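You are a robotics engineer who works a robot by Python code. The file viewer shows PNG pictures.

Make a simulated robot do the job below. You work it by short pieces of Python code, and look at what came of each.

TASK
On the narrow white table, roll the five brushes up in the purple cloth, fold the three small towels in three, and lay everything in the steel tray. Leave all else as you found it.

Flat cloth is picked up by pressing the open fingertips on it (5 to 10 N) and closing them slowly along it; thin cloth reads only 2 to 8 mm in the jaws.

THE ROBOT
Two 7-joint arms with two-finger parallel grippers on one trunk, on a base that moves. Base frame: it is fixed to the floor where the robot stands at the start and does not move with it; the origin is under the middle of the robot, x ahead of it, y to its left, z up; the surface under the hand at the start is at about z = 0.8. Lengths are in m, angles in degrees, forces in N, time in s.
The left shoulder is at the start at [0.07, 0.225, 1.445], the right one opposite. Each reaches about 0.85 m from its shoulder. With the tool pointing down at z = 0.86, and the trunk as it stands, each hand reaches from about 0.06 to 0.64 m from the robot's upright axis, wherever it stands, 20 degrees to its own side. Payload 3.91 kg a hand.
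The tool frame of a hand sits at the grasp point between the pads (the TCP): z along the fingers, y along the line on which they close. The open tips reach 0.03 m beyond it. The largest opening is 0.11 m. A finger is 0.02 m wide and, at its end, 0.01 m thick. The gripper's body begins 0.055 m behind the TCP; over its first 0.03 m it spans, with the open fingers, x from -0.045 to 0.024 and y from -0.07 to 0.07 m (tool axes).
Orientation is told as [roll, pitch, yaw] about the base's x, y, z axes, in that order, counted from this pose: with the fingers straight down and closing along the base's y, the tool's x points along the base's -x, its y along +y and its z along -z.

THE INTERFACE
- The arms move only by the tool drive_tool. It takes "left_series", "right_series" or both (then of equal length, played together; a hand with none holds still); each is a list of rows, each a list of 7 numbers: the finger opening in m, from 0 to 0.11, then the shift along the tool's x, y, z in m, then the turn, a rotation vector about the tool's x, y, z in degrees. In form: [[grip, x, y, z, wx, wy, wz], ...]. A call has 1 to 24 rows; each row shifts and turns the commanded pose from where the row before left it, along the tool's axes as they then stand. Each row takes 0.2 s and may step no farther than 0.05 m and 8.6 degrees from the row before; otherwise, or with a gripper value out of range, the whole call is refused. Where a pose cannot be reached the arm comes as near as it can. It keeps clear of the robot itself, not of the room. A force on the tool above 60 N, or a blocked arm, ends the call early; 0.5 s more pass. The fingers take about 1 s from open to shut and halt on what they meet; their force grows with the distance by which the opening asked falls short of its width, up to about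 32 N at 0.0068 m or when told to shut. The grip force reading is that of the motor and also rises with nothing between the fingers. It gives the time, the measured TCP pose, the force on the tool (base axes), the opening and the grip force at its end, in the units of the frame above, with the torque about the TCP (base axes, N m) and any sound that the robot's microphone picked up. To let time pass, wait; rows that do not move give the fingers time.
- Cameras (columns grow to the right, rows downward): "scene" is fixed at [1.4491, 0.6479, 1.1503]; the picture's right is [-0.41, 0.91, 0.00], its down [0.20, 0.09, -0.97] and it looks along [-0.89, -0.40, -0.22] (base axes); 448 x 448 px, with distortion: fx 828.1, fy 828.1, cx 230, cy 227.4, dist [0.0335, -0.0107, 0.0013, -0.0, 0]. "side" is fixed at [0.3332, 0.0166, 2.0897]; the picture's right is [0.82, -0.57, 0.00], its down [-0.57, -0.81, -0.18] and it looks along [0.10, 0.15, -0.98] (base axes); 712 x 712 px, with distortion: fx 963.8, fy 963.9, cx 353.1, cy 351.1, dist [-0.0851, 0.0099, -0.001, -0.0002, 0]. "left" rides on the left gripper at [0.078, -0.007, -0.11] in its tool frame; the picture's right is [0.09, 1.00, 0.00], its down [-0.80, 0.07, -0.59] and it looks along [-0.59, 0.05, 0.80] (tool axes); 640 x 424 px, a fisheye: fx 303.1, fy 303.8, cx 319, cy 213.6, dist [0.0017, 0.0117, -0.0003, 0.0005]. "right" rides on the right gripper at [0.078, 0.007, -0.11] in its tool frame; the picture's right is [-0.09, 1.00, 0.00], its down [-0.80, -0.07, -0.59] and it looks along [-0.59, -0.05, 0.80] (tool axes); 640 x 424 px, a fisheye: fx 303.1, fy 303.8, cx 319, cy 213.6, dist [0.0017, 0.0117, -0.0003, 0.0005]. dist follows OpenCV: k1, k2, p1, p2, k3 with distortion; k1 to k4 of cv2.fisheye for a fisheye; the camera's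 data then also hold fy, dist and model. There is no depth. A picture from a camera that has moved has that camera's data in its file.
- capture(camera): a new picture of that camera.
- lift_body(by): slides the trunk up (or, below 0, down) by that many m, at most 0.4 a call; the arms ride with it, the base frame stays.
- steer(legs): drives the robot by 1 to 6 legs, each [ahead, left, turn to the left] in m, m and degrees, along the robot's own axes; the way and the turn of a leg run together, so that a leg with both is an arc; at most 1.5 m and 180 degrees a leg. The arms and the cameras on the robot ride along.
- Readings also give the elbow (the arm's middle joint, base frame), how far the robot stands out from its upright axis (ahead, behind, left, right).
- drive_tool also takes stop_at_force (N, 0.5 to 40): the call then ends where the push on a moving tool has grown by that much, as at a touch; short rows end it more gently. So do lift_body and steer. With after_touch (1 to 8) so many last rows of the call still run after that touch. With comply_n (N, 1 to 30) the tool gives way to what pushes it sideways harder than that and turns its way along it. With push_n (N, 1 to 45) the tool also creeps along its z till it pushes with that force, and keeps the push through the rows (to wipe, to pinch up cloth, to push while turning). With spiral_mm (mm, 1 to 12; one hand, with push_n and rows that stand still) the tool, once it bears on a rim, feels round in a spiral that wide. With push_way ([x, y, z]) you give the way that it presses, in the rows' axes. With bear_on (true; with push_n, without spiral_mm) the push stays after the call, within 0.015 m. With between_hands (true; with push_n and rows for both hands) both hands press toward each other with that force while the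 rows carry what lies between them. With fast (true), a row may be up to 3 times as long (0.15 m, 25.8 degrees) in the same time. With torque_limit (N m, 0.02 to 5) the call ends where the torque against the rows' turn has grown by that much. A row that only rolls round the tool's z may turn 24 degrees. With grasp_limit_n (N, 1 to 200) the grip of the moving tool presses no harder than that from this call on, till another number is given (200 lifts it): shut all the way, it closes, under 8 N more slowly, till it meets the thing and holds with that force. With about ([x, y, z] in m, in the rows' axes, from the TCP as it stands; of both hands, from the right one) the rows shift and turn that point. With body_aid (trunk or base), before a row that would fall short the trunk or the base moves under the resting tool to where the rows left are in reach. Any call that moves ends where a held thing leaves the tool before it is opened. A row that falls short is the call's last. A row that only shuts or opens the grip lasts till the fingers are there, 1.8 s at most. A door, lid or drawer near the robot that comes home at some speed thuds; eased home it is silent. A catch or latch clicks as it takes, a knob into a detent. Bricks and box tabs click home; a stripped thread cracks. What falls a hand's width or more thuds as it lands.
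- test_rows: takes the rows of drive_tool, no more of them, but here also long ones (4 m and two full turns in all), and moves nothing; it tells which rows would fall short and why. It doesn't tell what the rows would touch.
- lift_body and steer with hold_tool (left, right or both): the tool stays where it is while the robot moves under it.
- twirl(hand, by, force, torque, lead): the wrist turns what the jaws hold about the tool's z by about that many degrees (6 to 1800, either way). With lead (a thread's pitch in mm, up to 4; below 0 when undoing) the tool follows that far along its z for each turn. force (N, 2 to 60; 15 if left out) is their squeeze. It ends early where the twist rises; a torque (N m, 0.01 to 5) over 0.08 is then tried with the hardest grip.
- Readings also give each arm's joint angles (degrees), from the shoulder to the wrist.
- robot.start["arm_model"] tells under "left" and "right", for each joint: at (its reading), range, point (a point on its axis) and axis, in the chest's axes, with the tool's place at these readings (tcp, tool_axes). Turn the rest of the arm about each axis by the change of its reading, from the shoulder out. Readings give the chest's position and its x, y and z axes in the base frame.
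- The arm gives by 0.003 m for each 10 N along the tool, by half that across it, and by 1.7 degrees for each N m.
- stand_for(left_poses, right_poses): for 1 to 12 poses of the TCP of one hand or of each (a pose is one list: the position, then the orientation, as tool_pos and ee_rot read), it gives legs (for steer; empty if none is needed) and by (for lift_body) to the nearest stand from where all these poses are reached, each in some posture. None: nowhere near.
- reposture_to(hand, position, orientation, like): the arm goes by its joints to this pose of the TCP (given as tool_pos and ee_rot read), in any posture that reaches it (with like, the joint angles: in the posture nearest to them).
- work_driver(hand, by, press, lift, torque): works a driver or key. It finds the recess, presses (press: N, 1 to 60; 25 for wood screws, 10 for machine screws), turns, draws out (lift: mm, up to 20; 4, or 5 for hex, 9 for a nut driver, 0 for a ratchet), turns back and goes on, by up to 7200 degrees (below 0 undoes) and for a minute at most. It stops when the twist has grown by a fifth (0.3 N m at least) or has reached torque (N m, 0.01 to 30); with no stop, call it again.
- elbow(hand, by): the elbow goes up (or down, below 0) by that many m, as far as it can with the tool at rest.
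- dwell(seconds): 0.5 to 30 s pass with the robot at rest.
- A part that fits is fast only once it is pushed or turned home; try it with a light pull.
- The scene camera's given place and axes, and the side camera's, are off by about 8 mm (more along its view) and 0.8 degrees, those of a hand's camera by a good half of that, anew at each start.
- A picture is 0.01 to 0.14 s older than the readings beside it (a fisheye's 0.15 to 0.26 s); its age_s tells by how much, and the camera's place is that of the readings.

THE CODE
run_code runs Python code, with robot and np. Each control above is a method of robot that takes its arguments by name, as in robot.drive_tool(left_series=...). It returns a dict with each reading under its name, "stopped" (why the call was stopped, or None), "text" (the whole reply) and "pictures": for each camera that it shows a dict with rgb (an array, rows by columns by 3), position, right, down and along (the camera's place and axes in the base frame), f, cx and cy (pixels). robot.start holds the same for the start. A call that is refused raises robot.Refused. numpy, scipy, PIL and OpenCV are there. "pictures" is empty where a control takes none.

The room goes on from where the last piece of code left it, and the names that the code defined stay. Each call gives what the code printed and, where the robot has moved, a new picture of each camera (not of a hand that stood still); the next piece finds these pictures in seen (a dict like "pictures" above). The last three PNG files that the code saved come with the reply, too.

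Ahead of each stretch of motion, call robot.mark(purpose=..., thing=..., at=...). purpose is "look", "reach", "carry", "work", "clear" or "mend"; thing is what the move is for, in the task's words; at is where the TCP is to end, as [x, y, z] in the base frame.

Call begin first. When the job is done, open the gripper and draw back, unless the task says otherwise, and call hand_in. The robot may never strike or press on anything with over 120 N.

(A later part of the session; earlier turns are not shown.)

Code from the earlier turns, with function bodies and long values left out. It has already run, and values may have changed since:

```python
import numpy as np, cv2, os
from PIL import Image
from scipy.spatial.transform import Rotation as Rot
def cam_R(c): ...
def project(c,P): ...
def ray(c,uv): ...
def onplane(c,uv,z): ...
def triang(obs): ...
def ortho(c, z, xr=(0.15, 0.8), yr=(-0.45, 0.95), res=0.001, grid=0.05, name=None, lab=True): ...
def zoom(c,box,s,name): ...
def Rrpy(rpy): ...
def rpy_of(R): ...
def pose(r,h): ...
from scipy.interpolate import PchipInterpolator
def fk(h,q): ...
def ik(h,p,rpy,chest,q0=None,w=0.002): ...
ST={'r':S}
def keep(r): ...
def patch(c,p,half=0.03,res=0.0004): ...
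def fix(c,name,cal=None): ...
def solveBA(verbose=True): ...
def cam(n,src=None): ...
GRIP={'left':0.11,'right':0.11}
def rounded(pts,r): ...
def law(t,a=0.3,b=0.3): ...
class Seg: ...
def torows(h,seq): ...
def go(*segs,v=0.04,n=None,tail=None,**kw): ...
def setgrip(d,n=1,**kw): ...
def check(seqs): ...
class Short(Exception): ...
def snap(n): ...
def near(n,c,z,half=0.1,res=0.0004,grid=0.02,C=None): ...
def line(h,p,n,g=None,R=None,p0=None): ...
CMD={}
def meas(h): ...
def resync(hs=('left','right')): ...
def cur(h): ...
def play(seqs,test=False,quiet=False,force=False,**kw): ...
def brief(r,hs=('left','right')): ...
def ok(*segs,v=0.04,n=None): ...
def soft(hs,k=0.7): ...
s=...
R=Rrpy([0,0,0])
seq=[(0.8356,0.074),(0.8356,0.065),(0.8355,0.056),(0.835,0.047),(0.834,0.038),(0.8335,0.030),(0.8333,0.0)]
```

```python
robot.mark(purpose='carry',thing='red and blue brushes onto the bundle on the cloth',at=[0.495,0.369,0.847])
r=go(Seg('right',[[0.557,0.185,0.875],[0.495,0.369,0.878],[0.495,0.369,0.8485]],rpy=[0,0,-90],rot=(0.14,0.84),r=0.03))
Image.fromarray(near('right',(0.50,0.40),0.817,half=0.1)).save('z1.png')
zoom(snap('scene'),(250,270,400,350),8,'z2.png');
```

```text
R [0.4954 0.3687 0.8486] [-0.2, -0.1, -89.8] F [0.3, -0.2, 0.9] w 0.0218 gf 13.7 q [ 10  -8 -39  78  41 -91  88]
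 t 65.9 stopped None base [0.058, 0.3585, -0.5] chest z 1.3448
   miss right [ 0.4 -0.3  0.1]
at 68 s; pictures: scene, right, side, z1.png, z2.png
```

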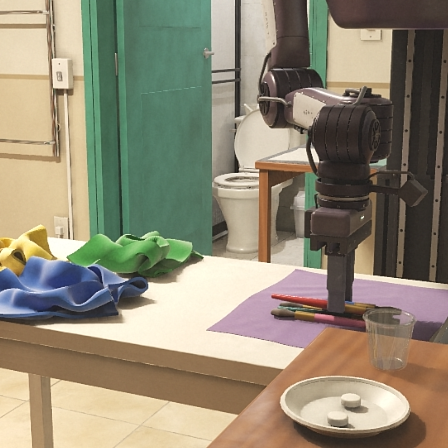

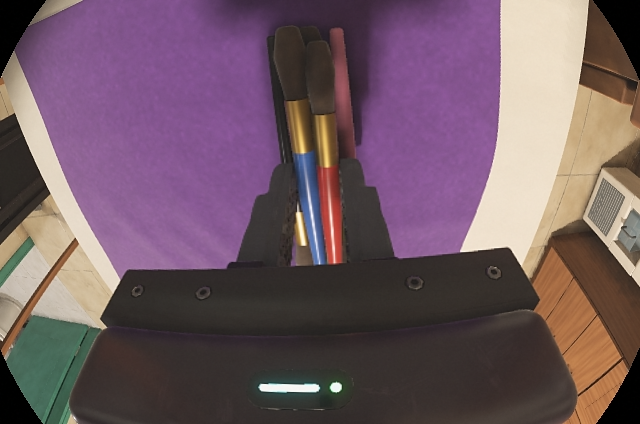

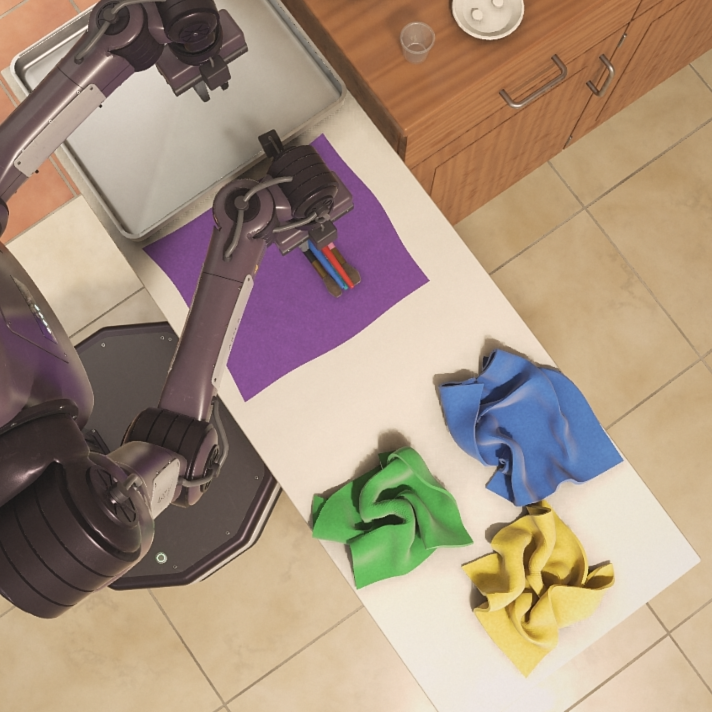

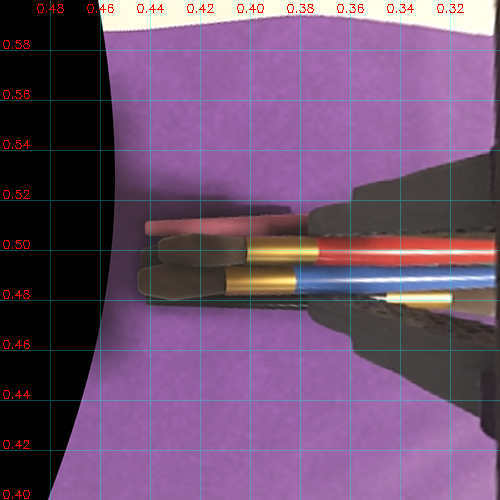

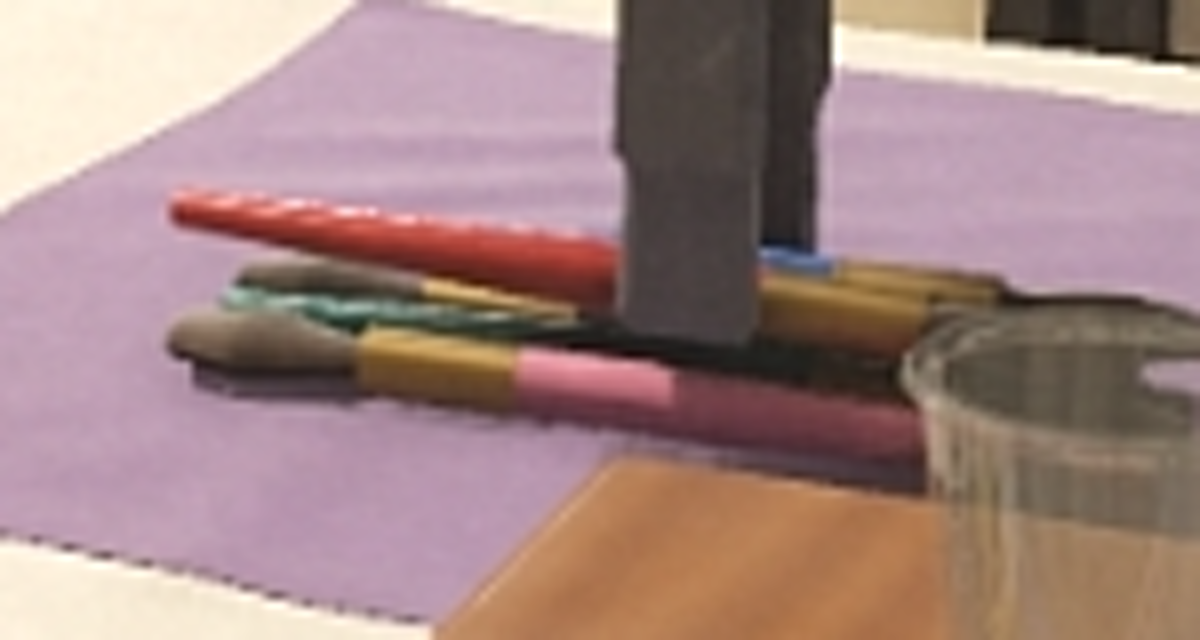

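```python
R=Rrpy([0,0,-90])
r=play({'right':[(np.array([0.4955,0.369,0.847]),R,0.0),(np.array([0.4955,0.369,0.8462]),R,0.0)]})
robot.mark(purpose='clear',thing='red and blue brushes',at=[0.4955,0.369,0.88])
setgrip({'right':0.03})
for yr,yl,yaw in [(0.272,0.452,-90),(0.28,0.444,-90)]:
    sr=Seg('right',[[0.4955,0.369,0.878],[0.565,yr,0.878],[0.567,yr,0.855]],rpy=[0,0,yaw],r=0.03)
    sl=Seg('left',[[0.567,yl,0.89],[0.567,yl,0.855]],rpy=[0,0,-90],grip=0.03,r=0.04,win=(0.25,1))
    print(yr,yl,ok(sr,sl,n=12))
```

```text
R [0.496  0.3684 0.8463] [-0.2, -0.1, -89.8] F [0.5, -0.5, 1.0] w 0.0216 gf 12.8 q [ 10  -8 -38  77  41 -90  88]
 t 71.3 stopped None base [0.058, 0.3585, -0.5] chest z 1.3448
   miss right [ 0.5 -0.6  0.1]
R [0.496  0.3689 0.8467] [-0.2, -0.2, -89.8] F [0.6, -0.5, 1.1] w 0.0296 gf 0.1 q [ 10  -8 -39  77  41 -90  88]
 t 72.8 stopped None base [0.058, 0.3585, -0.5] chest z 1.3449
   left_mean force [-0.29, 0.9, -2.45]
   right_mean force [0.5, -0.49, 0.9]
0.272 0.452 (True, 12, 'every row is in reach')
0.28 0.444 (True, 12, 'every row is in reach')
at 73 s; pictures: scene, right, side
```

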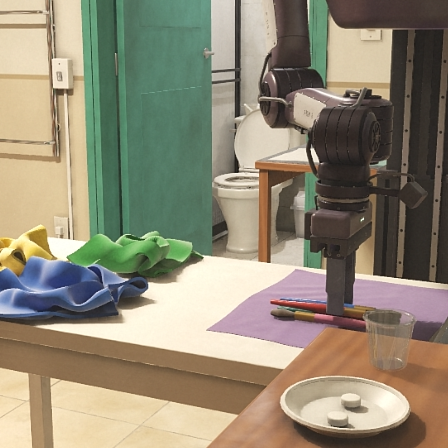

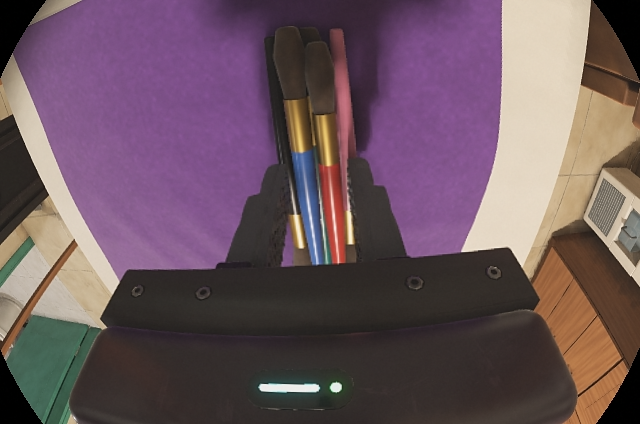

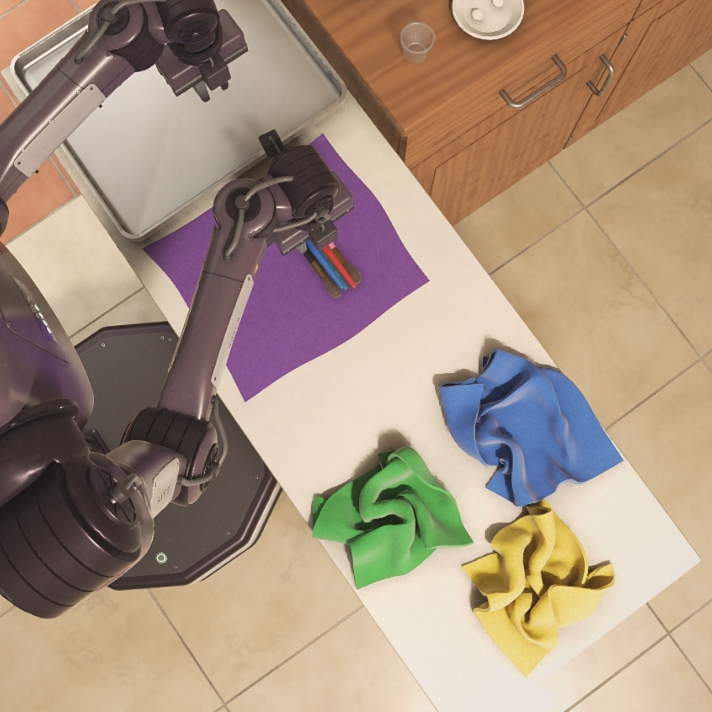

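```python
soft(['left','right'])
robot.mark(purpose='reach',thing='far edge of the purple cloth',at=[0.574,0.268,0.832])
sr=Seg('right',[[0.4955,0.369,0.882],[0.574,0.268,0.878],[0.574,0.268,0.845]],rpy=[0,0,-90],r=0.03)
sl=Seg('left',[[0.575,0.456,0.89],[0.575,0.456,0.845]],rpy=[0,0,-90],grip=0.03,r=0.04,win=(0.3,1))
r=go(sr,sl,n=13)
Image.fromarray(np.hstack([near('left',(0.55,0.44),0.803),near('right',(0.55,0.28),0.803)])).save('z1.png')
```

```text
R [0.5738 0.2669 0.8449] [0.0, 0.2, -90.2] F [0.8, -1.1, 1.0] w 0.0296 gf 0.1 q [ 16  -7 -20  71  34 -88  77]
L [0.5749 0.4553 0.8448] [-0.1, -0.1, -90.0] F [-0.8, 0.6, -3.2] w 0.0299 gf 0.1 q [ 16  -4 -13  73 -18 -89 -58]
 t 75.9 stopped None base [0.058, 0.3585, -0.5] chest z 1.3449
   miss right [-0.2 -1.1 -0.1]
   miss left [-0.1 -0.7 -0.2]
at 76 s; pictures: scene, right, left, side, z1.png
```

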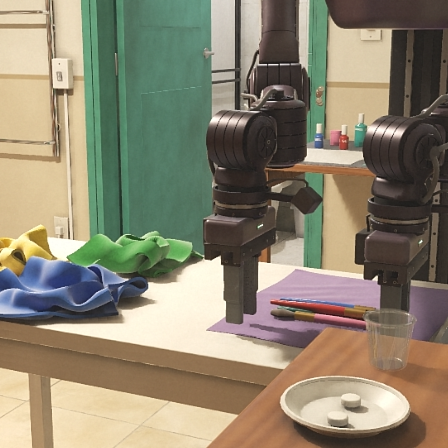

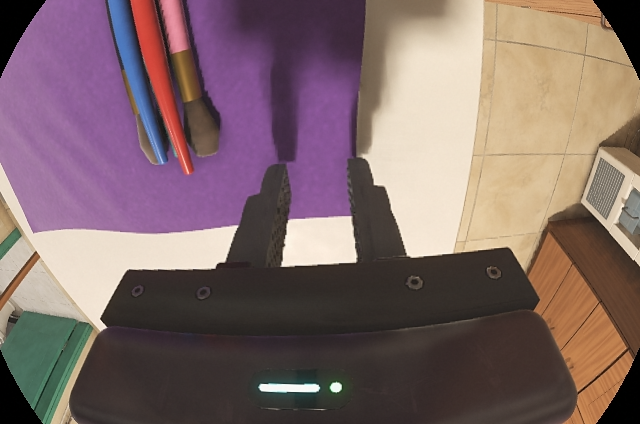

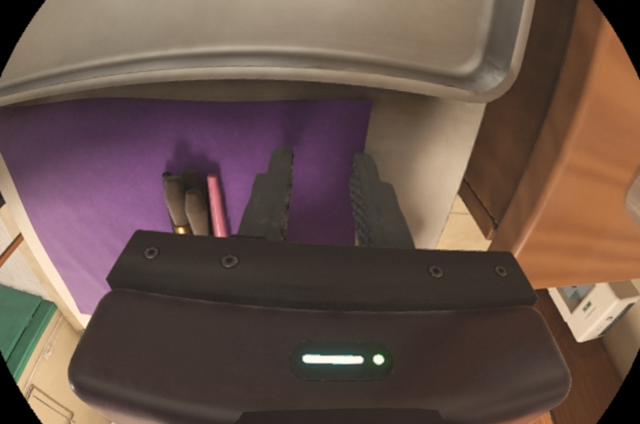

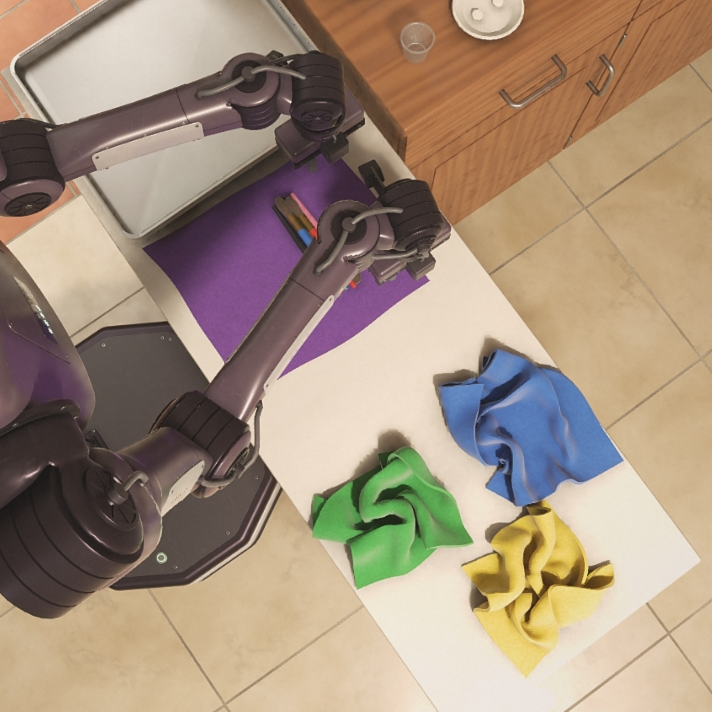

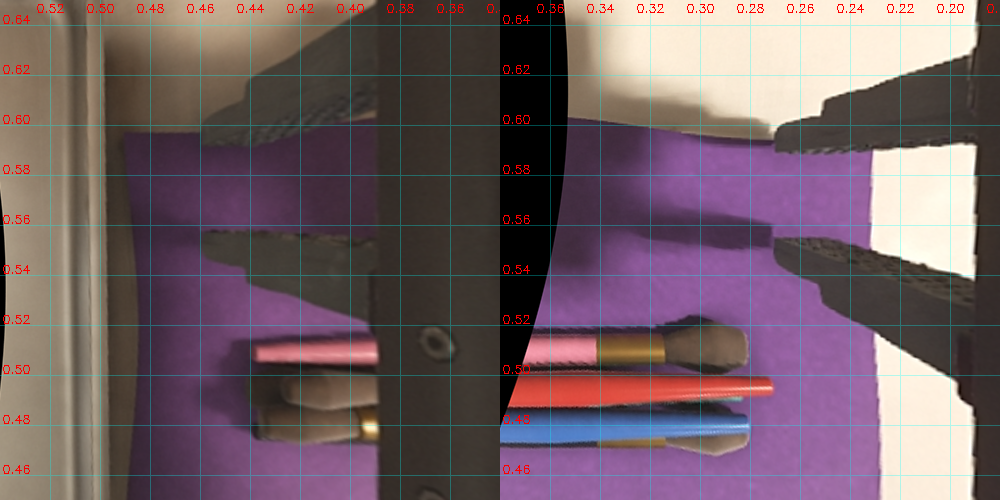

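```python
F0={h:np.array(ST['r'][h+'_force']) for h in ('left','right')}
r=go(Seg('right',[[0.572,0.268,0.8298]],rpy=[0,0,-90],ease=(0.2,0.7)),Seg('left',[[0.574,0.456,0.8298]],rpy=[0,0,-90],ease=(0.2,0.7)),n=5,tail=[None,None])
for h in F0: print(h,np.array(r[h+'_force'])-F0[h])
```

```text
R [0.5721 0.2669 0.8315] [0.1, 0.2, -90.2] F [0.2, -1.0, 4.9] w 0.0295 gf 0.1 q [ 16  -8 -18  69  34 -85  76]
L [0.5738 0.4553 0.8316] [0.0, -0.1, -89.9] F [0.3, 0.4, 1.1] w 0.0299 gf 0.0 q [ 16  -3 -14  70 -17 -86 -58]
 t 77.3 stopped None base [0.0579, 0.3585, -0.5] chest z 1.345
   left_mean force [0.54, 0.55, 0.64]
   right_mean force [0.39, -1.06, 4.8]
   miss right [ 0.1 -1.1  1.7]
   miss left [-0.2 -0.7  1.8]
left [ 1.1 -0.2  4.3]
right [-0.6  0.1  3.9]
at 77 s; pictures: scene, right, left, side
```

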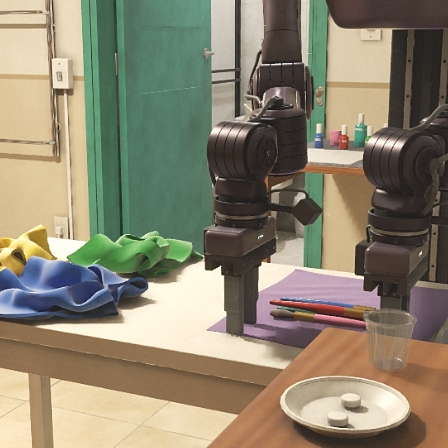

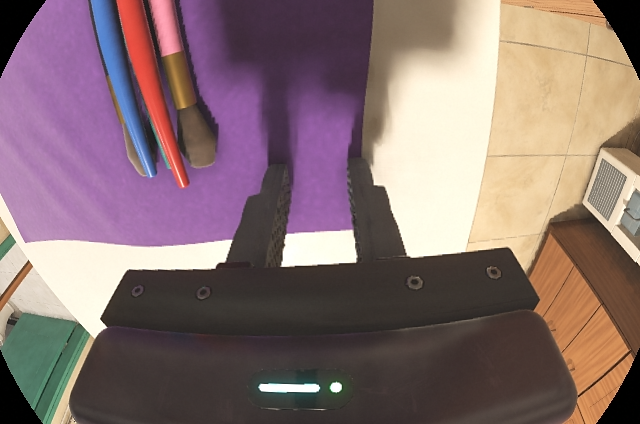

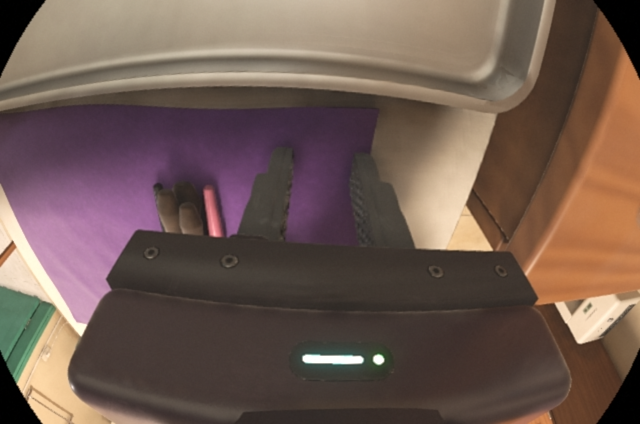

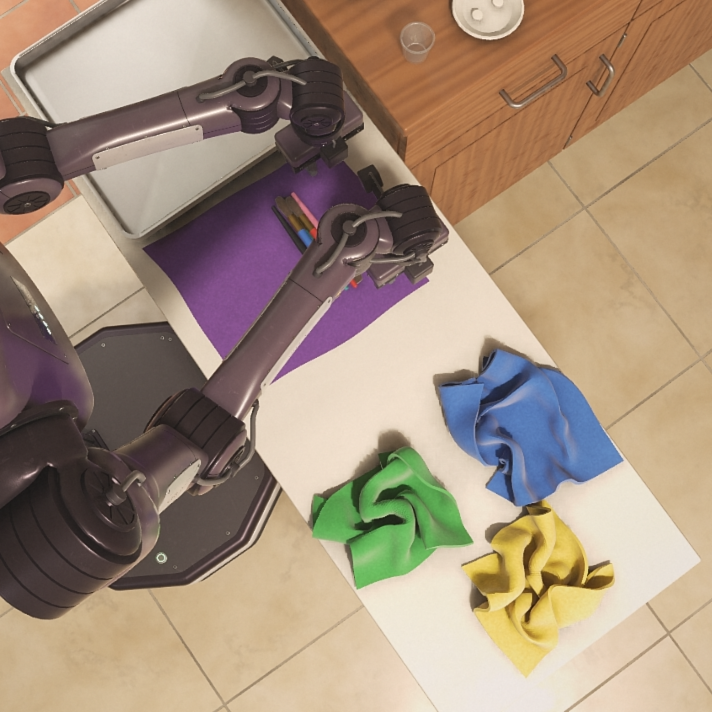

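```python
R=Rrpy([0,0,-90])
r=play({'right':[(np.array([0.572,0.268,0.829]),R,0.03),(np.array([0.572,0.268,0.829]),R,0.0)],'left':[(np.array([0.574,0.456,0.829]),R,0.03),(np.array([0.574,0.456,0.829]),R,0.0)]},grasp_limit_n=7.5)
zoom(snap('scene'),(190,260,448,370),5,'z1.png');
```

```text
R [0.5722 0.2673 0.8315] [0.4, 0.1, -90.0] F [2.4, -0.4, 5.8] w 0.0018 gf 30.7 q [ 16  -8 -18  69  34 -85  76]
L [0.5739 0.4551 0.8315] [0.3, 0.0, -90.1] F [-1.3, -1.6, 1.7] w 0.0018 gf 21.6 q [ 16  -3 -14  71 -17 -86 -58]
 t 79.6 stopped None base [0.058, 0.3585, -0.5] chest z 1.3449
   miss right [ 0.2 -0.7  2.5]
   miss left [-0.1 -0.9  2.5]
at 80 s; pictures: scene, right, left, side, z1.png
```

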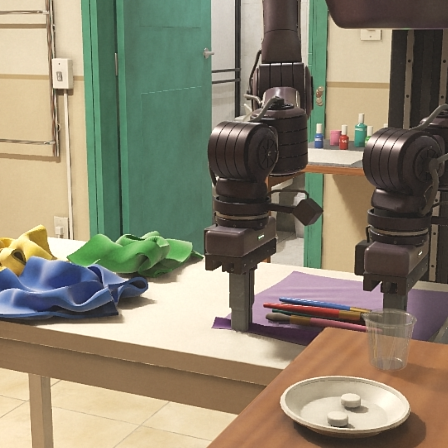

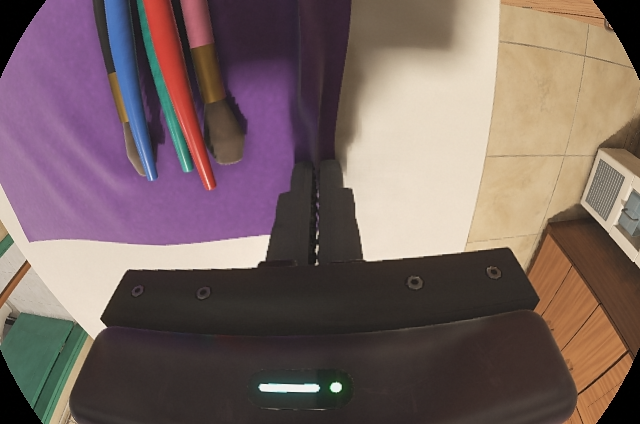

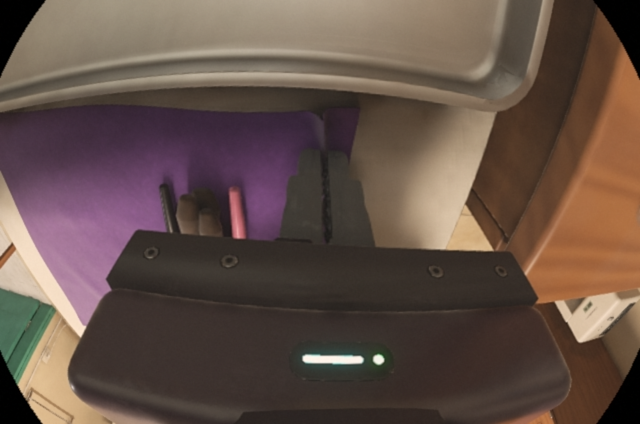

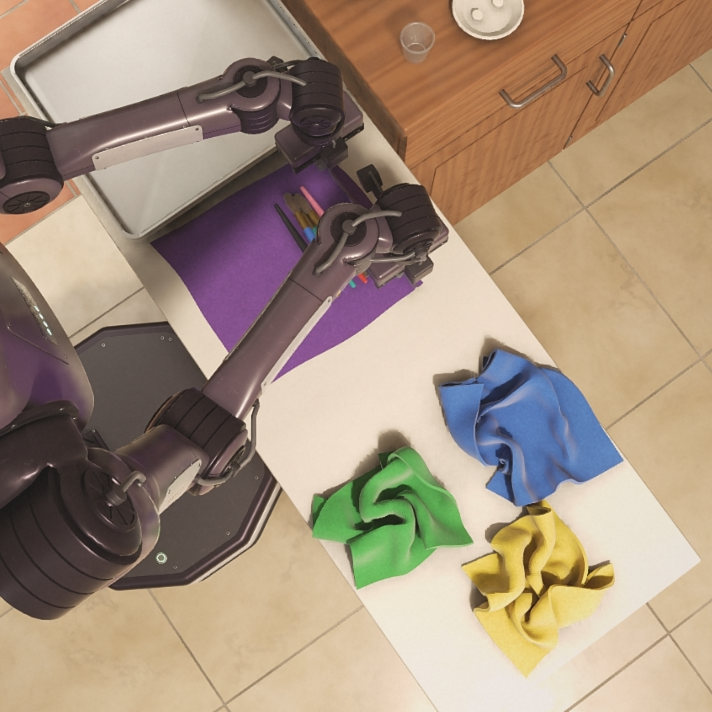

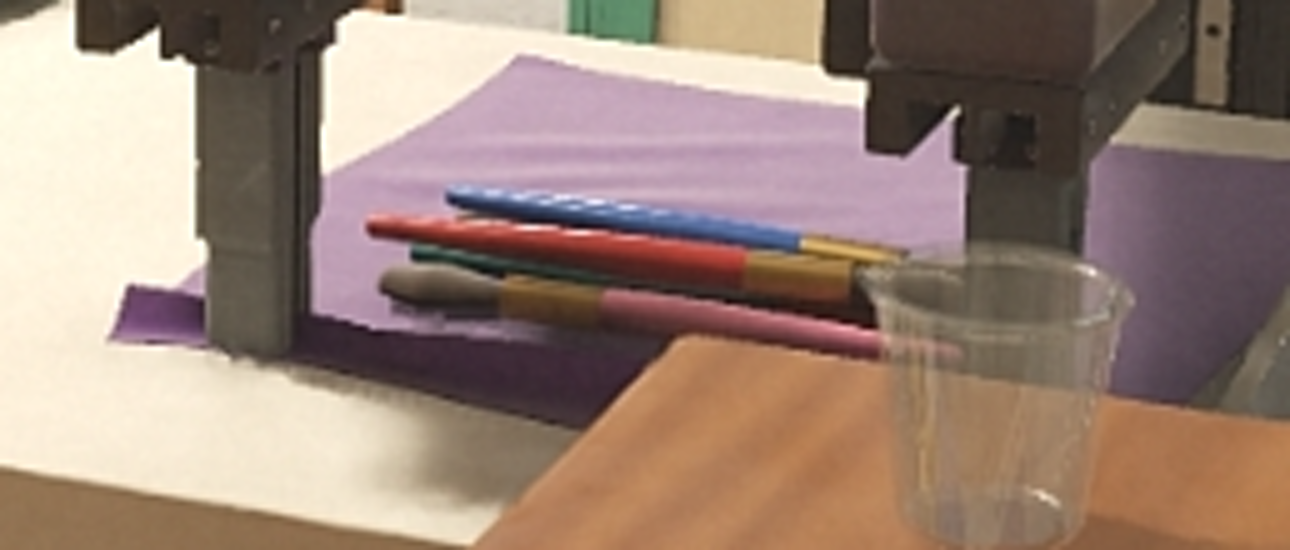

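```python
Image.fromarray(np.hstack([near('left',(0.52,0.44),0.809,half=0.08,res=0.00025,grid=0.01),near('right',(0.52,0.30),0.809,half=0.08,res=0.00025,grid=0.01)])).save('z1.png')
cs,cr=cam('scene'),cam('right')
for nm,a,b in [('blue',(448,197),(152,179)),('red',(370,226),(211,189)),('teal',(412,253),(189,171)),('pink',(380,283),(231,162))]:
    print(nm,triang([(cs,((a[0]+.5)/5-.5+190,(a[1]+.5)/5-.5+260)),(cr,b)]))
```

```text
blue (array([0.48772721, 0.28289921, 0.81735163]), [0.0014679274094315379, 0.001467927409431416])
red (array([0.51938019, 0.27348519, 0.81753859]), [0.001082833817389032, 0.001082833817388906])
teal (array([0.50478942, 0.27961136, 0.80681828]), [0.0012605438071695543, 0.001260543807169697])
pink (array([0.52943017, 0.28109523, 0.80650189]), [0.001617775710107866, 0.0016177757101077874])
at 80 s; pictures: z1.png
```

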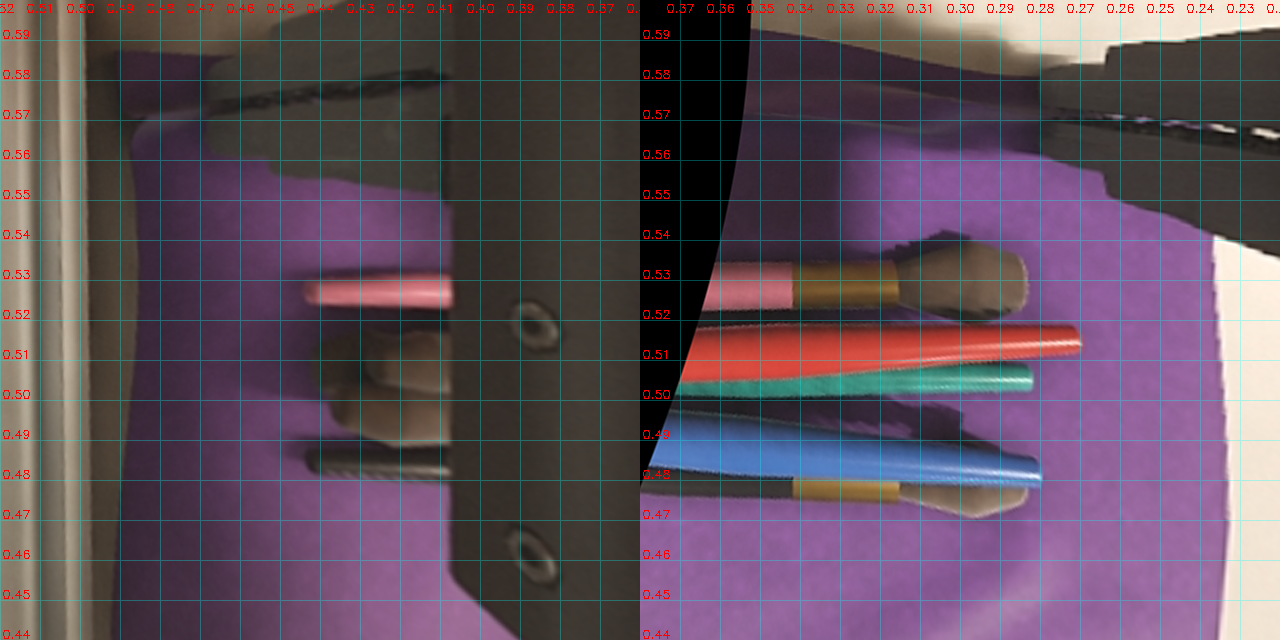

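```python
from scipy.interpolate import CubicSpline
def Rt(tilt,yaw=-90,roll=0): # tilt>0: fingers point away from the robot (+x); roll>0: fingers point to +y
    return Rot.from_euler('x',roll,degrees=True).as_matrix()@Rot.from_euler('y',-tilt,degrees=True).as_matrix()@Rrpy([0,0,yaw])
def tip(h):
    p,e=cur(h); return p+Rrpy(e)[:,2]*0.03
def tipseq(h,keys,n,yaw=-90,ease=(0.25,0.3),g=None,w=0.0006):
    # keys: (x,y,z,tilt[,roll]) of the fingertips' middle
    K=np.array([list(k)+[0]*(5-len(k)) for k in keys],float)
    d=np.r_[0,np.cumsum(np.linalg.norm(np.diff(K*[1,1,1,w,w],axis=0),axis=1))]; f=PchipInterpolator(d/d[-1],K)
    out=[]
    for i in range(n):
        k=f(law((i+1)/n,*ease)); R=Rt(k[3],yaw,k[4]); out.append((k[:3]-0.03*R[:,2],R,GRIP[h] if g is None else g))
    return out
def arcA(y,dx): return [(0.572+dx,y,0.799,0),(0.569+dx,y,0.815,3),(0.556+dx,y,0.833,12),(0.536+dx,y,0.842,22),(0.510,y,0.841,32),(0.486,y,0.833,40)]
robot.mark(purpose='work',thing='roll the far edge of the purple cloth over the brushes',at=[0.467,0.268,0.856])
r=play({'right':tipseq('right',arcA(0.268,0),16),'left':tipseq('left',arcA(0.456,0.002),16)},grasp_limit_n=20)
zoom(snap('scene'),(190,240,448,370),5,'z1.png');
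```

```text
R [0.4663 0.2667 0.8566] [39.8, 0.3, -89.9] F [0.6, 0.8, -0.3] w 0.0019 gf 19.2 q [-23   6 -31 107  34 -42  86]
L [0.4661 0.4556 0.856 ] [39.7, 0.2, -90.2] F [-0.3, 0.0, -2.6] w 0.0018 gf 19.1 q [ 11  36 -74 106  38 -59 -47]
 t 83.8 stopped None base [0.058, 0.3585, -0.5] chest z 1.3453
   miss right [-0.4 -1.3  0.6]
   miss left [-0.6 -0.4  0. ]
at 84 s; pictures: scene, right, left, side, z1.png
```

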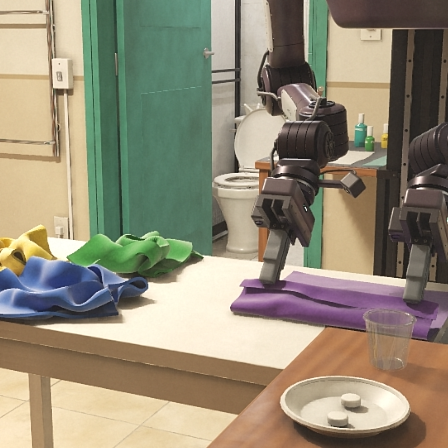

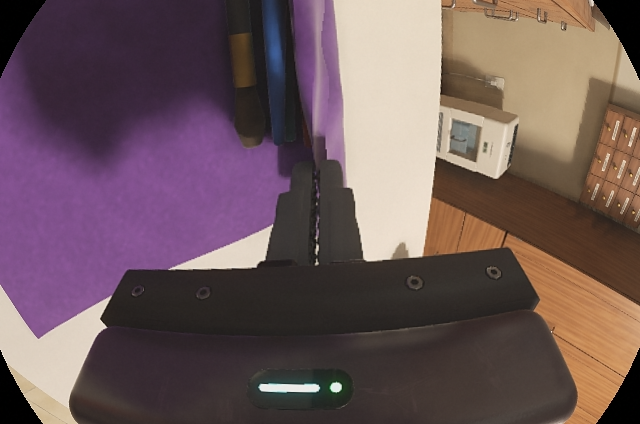

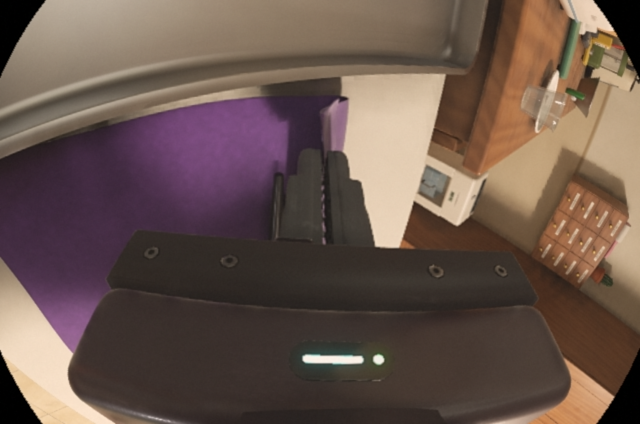

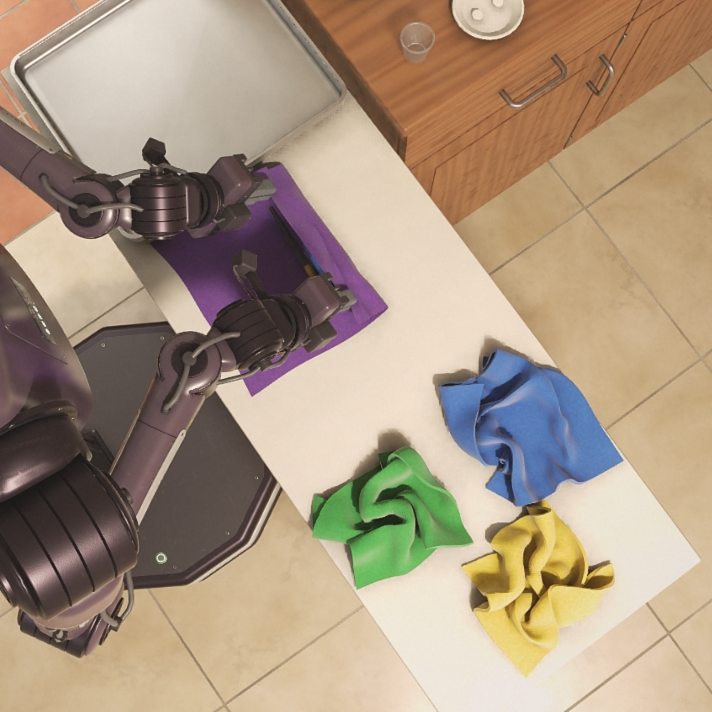

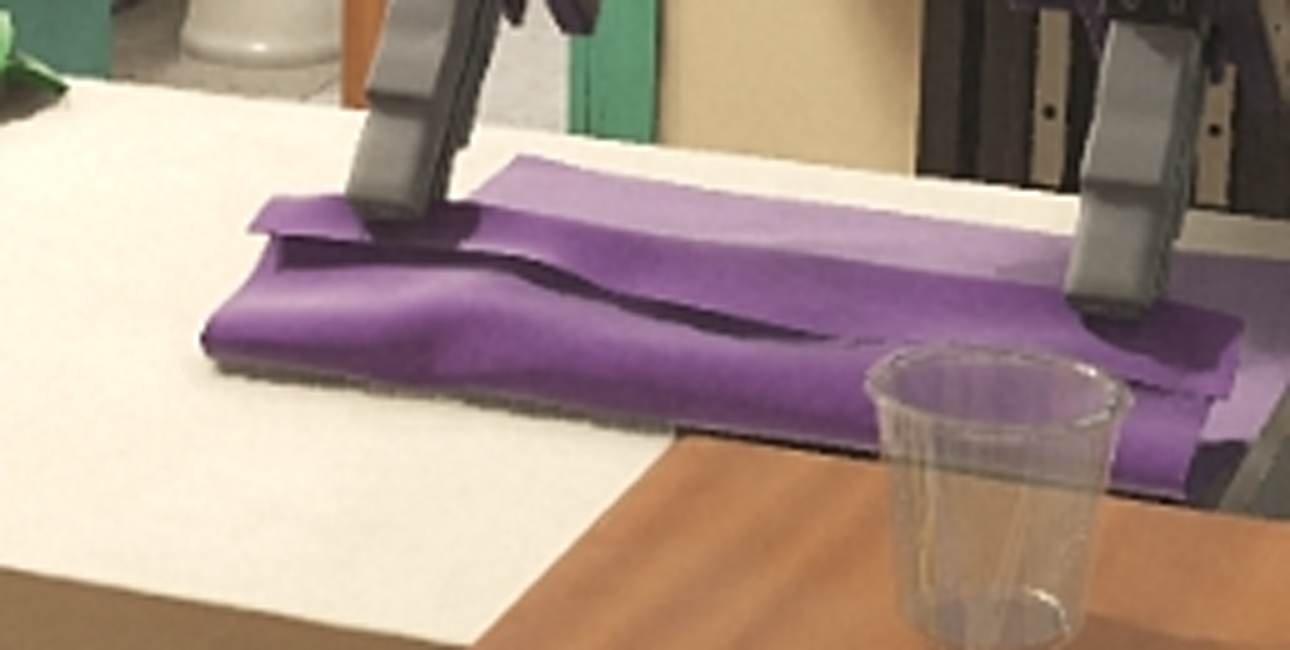

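```python
a=near('side',(0.45,0.36),0.812,half=0.17,res=0.0004,grid=0.02); Image.fromarray(a).save('z1.png')
c=cam('right'); im=cv2.resize(np.ascontiguousarray(c['rgb'][0:260,180:400]),None,fx=4,fy=4,interpolation=cv2.INTER_CUBIC)
im=(255*(im/255.)**0.6).astype(np.uint8)
c=cam('left'); im2=cv2.resize(np.ascontiguousarray(c['rgb'][0:260,220:400]),None,fx=4,fy=4,interpolation=cv2.INTER_CUBIC); im2=(255*(im2/255.)**0.6).astype(np.uint8)
Image.fromarray(np.hstack([im,im2])).save('z2.png')
print(onplane(cam('right'),[[243,75],[243,10]],0.808),onplane(cam('right'),[[283,140]],0.818),onplane(cam('left'),[[279,178]],0.808))
```

```text
[[0.46551804 0.32279665 0.808     ]
 [0.47098185 0.35452948 0.808     ]] [[0.47628827 0.28646864 0.818     ]] [[0.4745545  0.43971039 0.808     ]]
at 84 s; pictures: z1.png, z2.png
```

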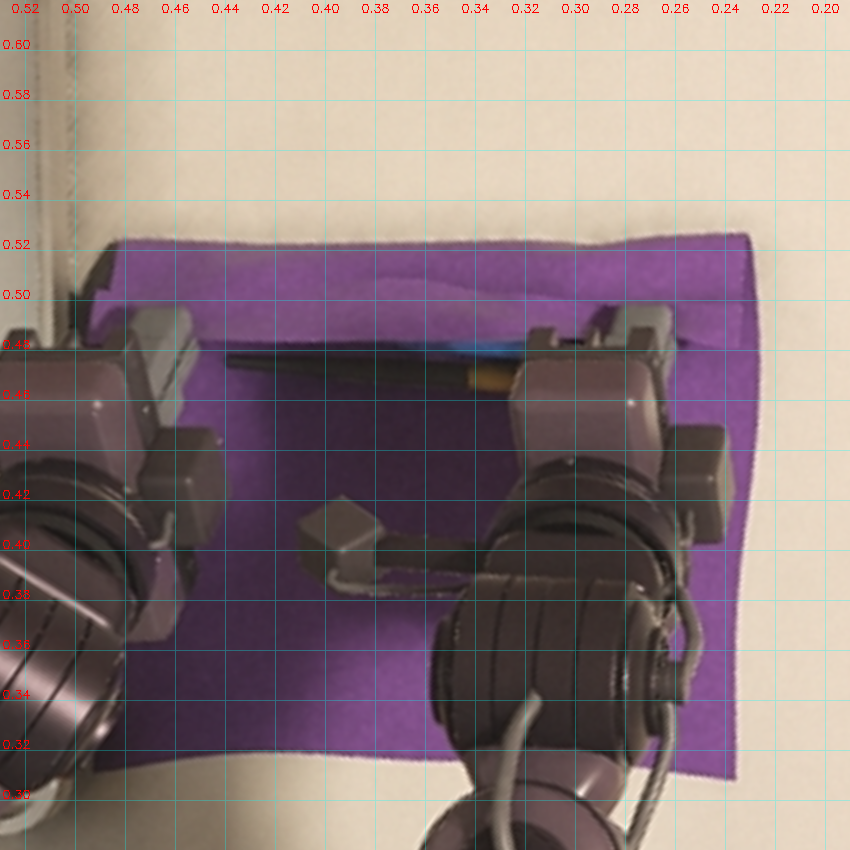

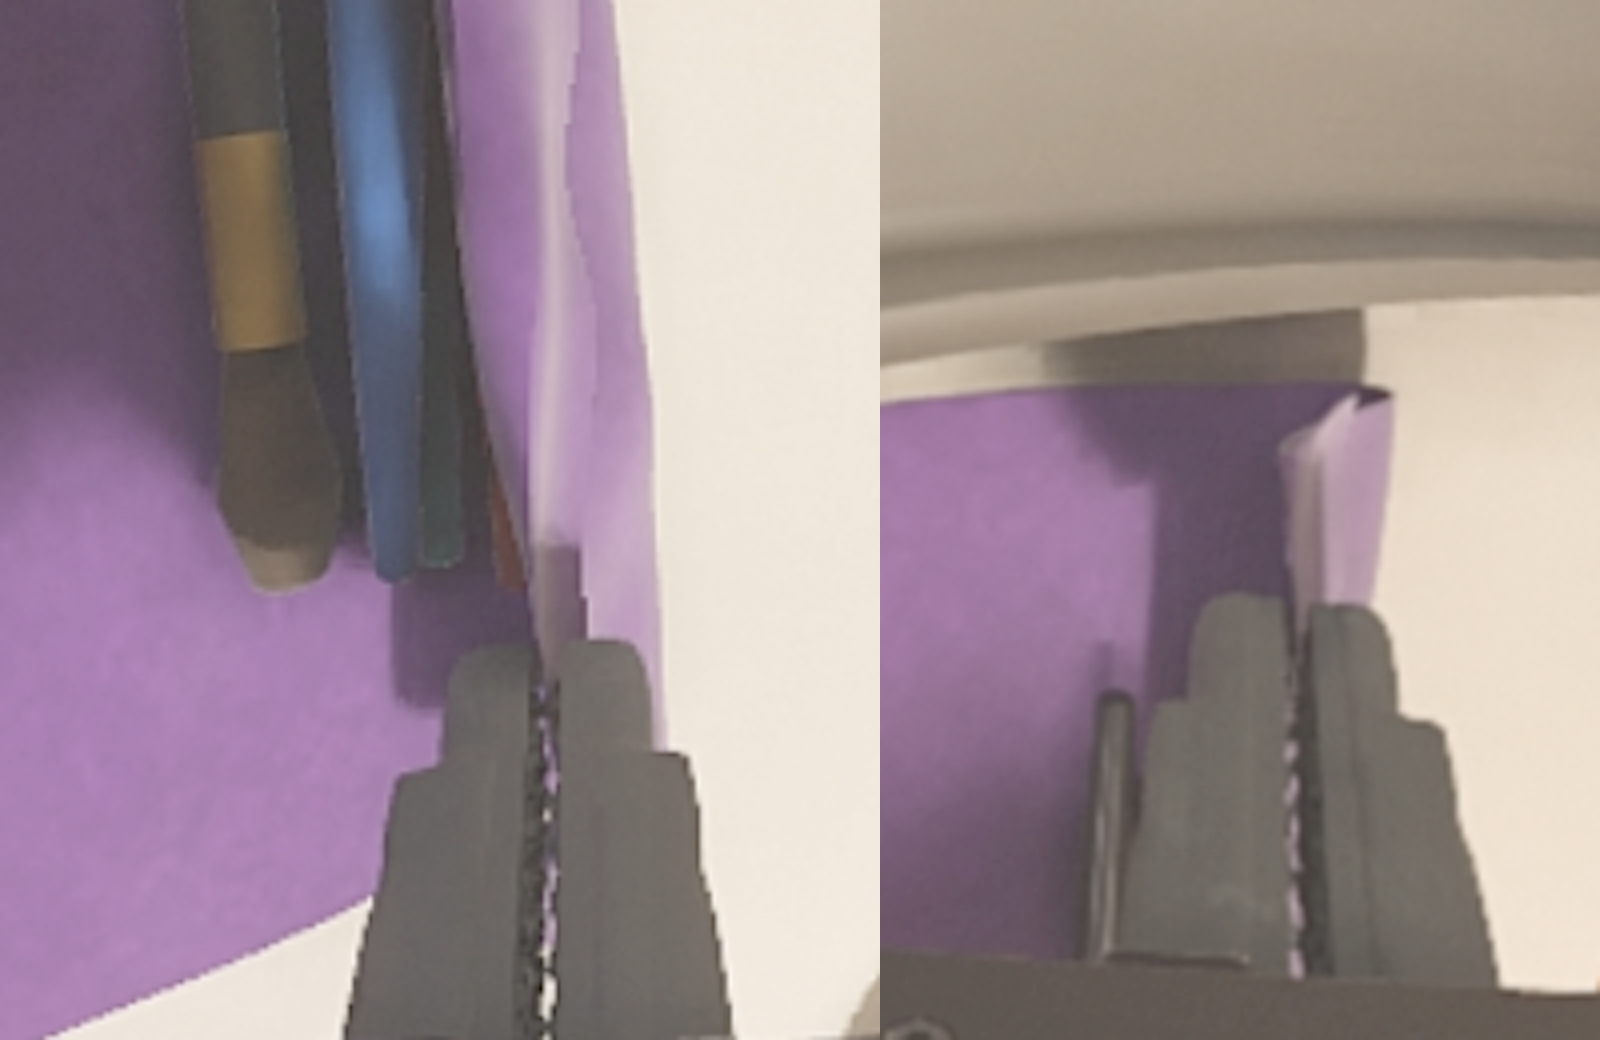

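```python
robot.mark(purpose='clear',thing='far edge of the purple cloth',at=[0.463,0.268,0.852])
def hold2(dx,dz,g,tilt=40):
    R=Rt(tilt); return {h:[(np.array([0.486+dx,y,0.833+dz])-0.03*R[:,2],R,g)] for h,y in (('right',0.268),('left',0.456))}
a=hold2(-0.002,-0.003,0.0); b=hold2(-0.002,-0.003,0.028)
r=play({h:a[h]+b[h] for h in a})
zoom(snap('scene'),(190,240,448,370),5,'z1.png');
a=near('side',(0.45,0.36),0.812,half=0.17,res=0.0004,grid=0.02); Image.fromarray(a).save('z2.png')
```

```text
R [0.4644 0.2675 0.853 ] [39.9, -0.2, -89.8] F [1.2, 0.7, -0.6] w 0.0279 gf 0.0 q [-23   5 -32 106  34 -41  86]
L [0.4644 0.4554 0.8527] [39.9, 0.0, -90.2] F [-1.9, -0.3, -1.4] w 0.0278 gf 0.0 q [ 11  36 -75 106  38 -58 -47]
 t 84.7 stopped None base [0.058, 0.3585, -0.5] chest z 1.3453
   miss right [-0.3 -0.5  0. ]
   miss left [-0.3 -0.6 -0.3]
at 85 s; pictures: scene, right, left, side, z1.png, z2.png
```

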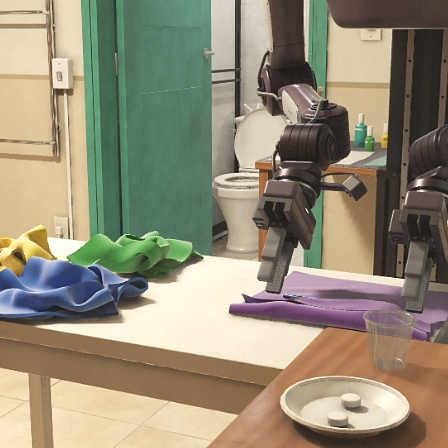

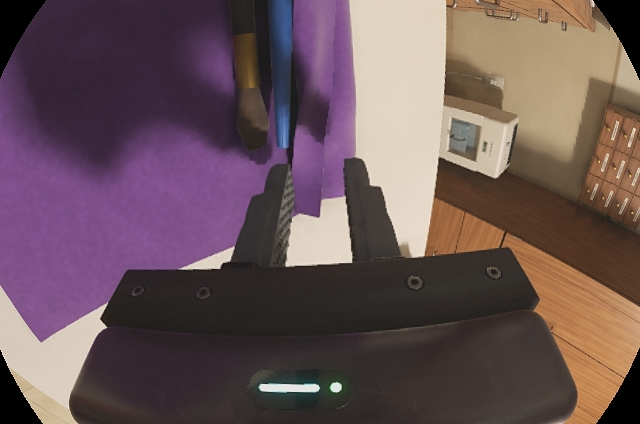

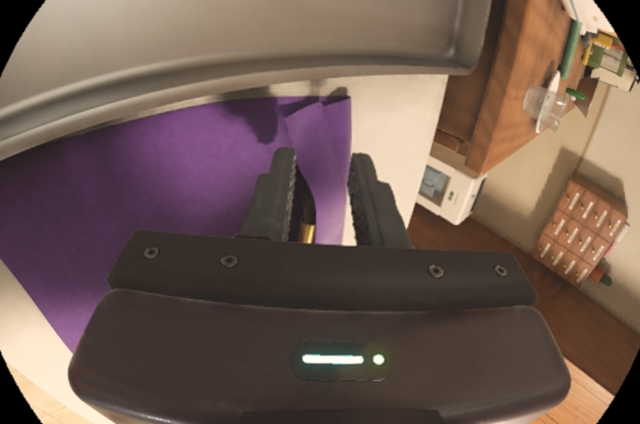

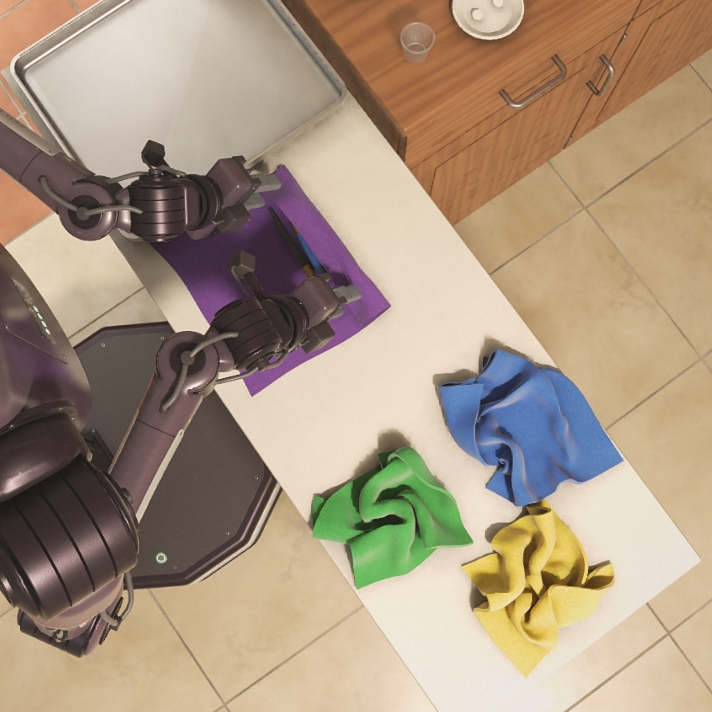

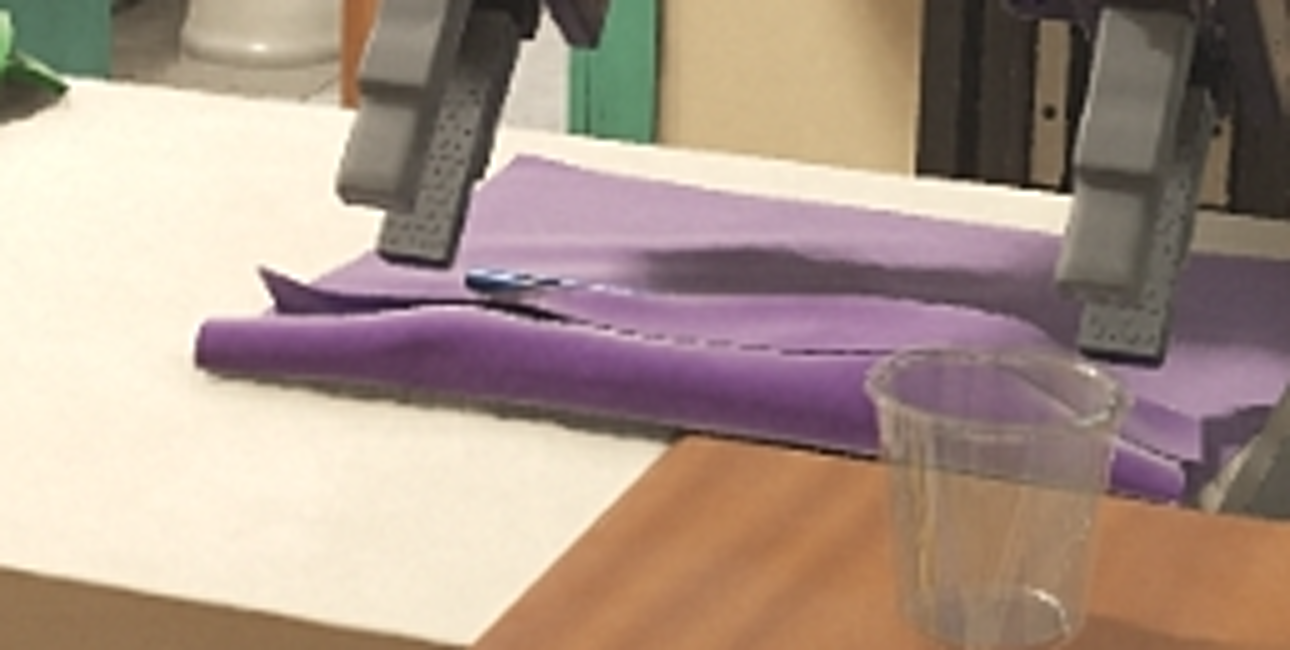

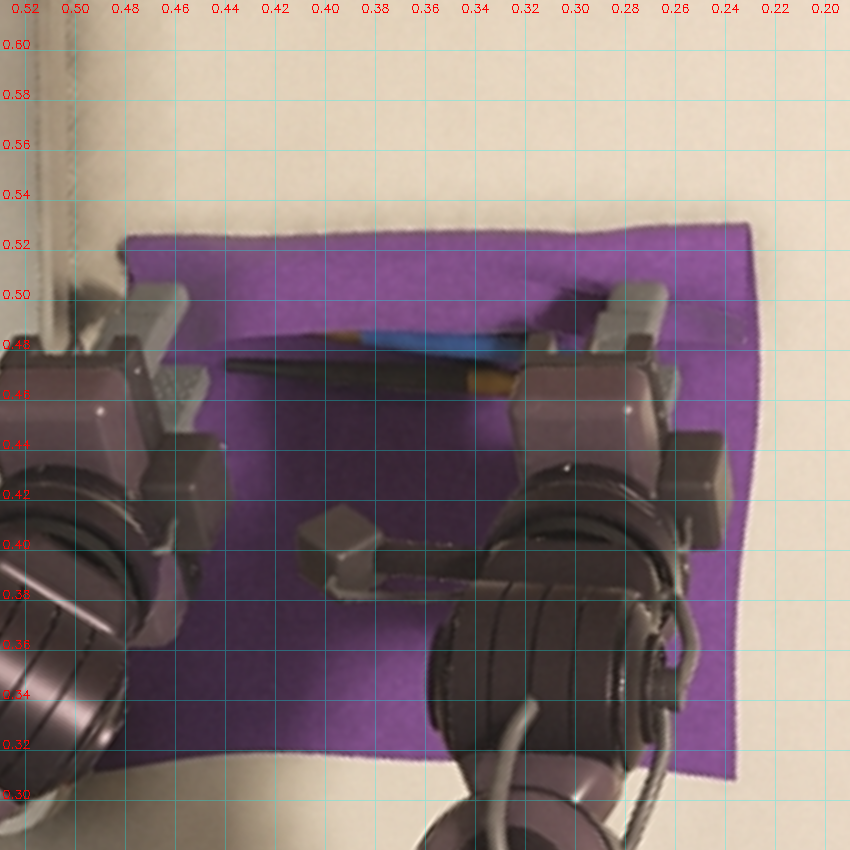

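```python
def zg(c,box,s,gam=0.65):
    x0,y0,x1,y1=box
    im=cv2.resize(np.ascontiguousarray(c['rgb'][y0:y1,x0:x1]),None,fx=s,fy=s,interpolation=cv2.INTER_CUBIC)
    return (255*(im/255.)**gam).astype(np.uint8)
def avg(n,k=4):
    cs=[snap(n) for _ in range(k)]; c=dict(cs[0]); c['rgb']=np.mean([x['rgb'].astype(float) for x in cs],0).round().astype(np.uint8); return c
Image.fromarray(np.hstack([zg(avg('right'),(210,0,400,260),4),zg(avg('left'),(240,0,400,260),4)])).save('z1.png')
Image.fromarray(zg(avg('scene'),(215,270,448,350),6,0.9)).save('z2.png')
Image.fromarray(zg(avg('side'),(240,150,410,350),6,0.7)).save('z3.png')
```

```text
at 85 s; pictures: z1.png, z2.png, z3.png
```

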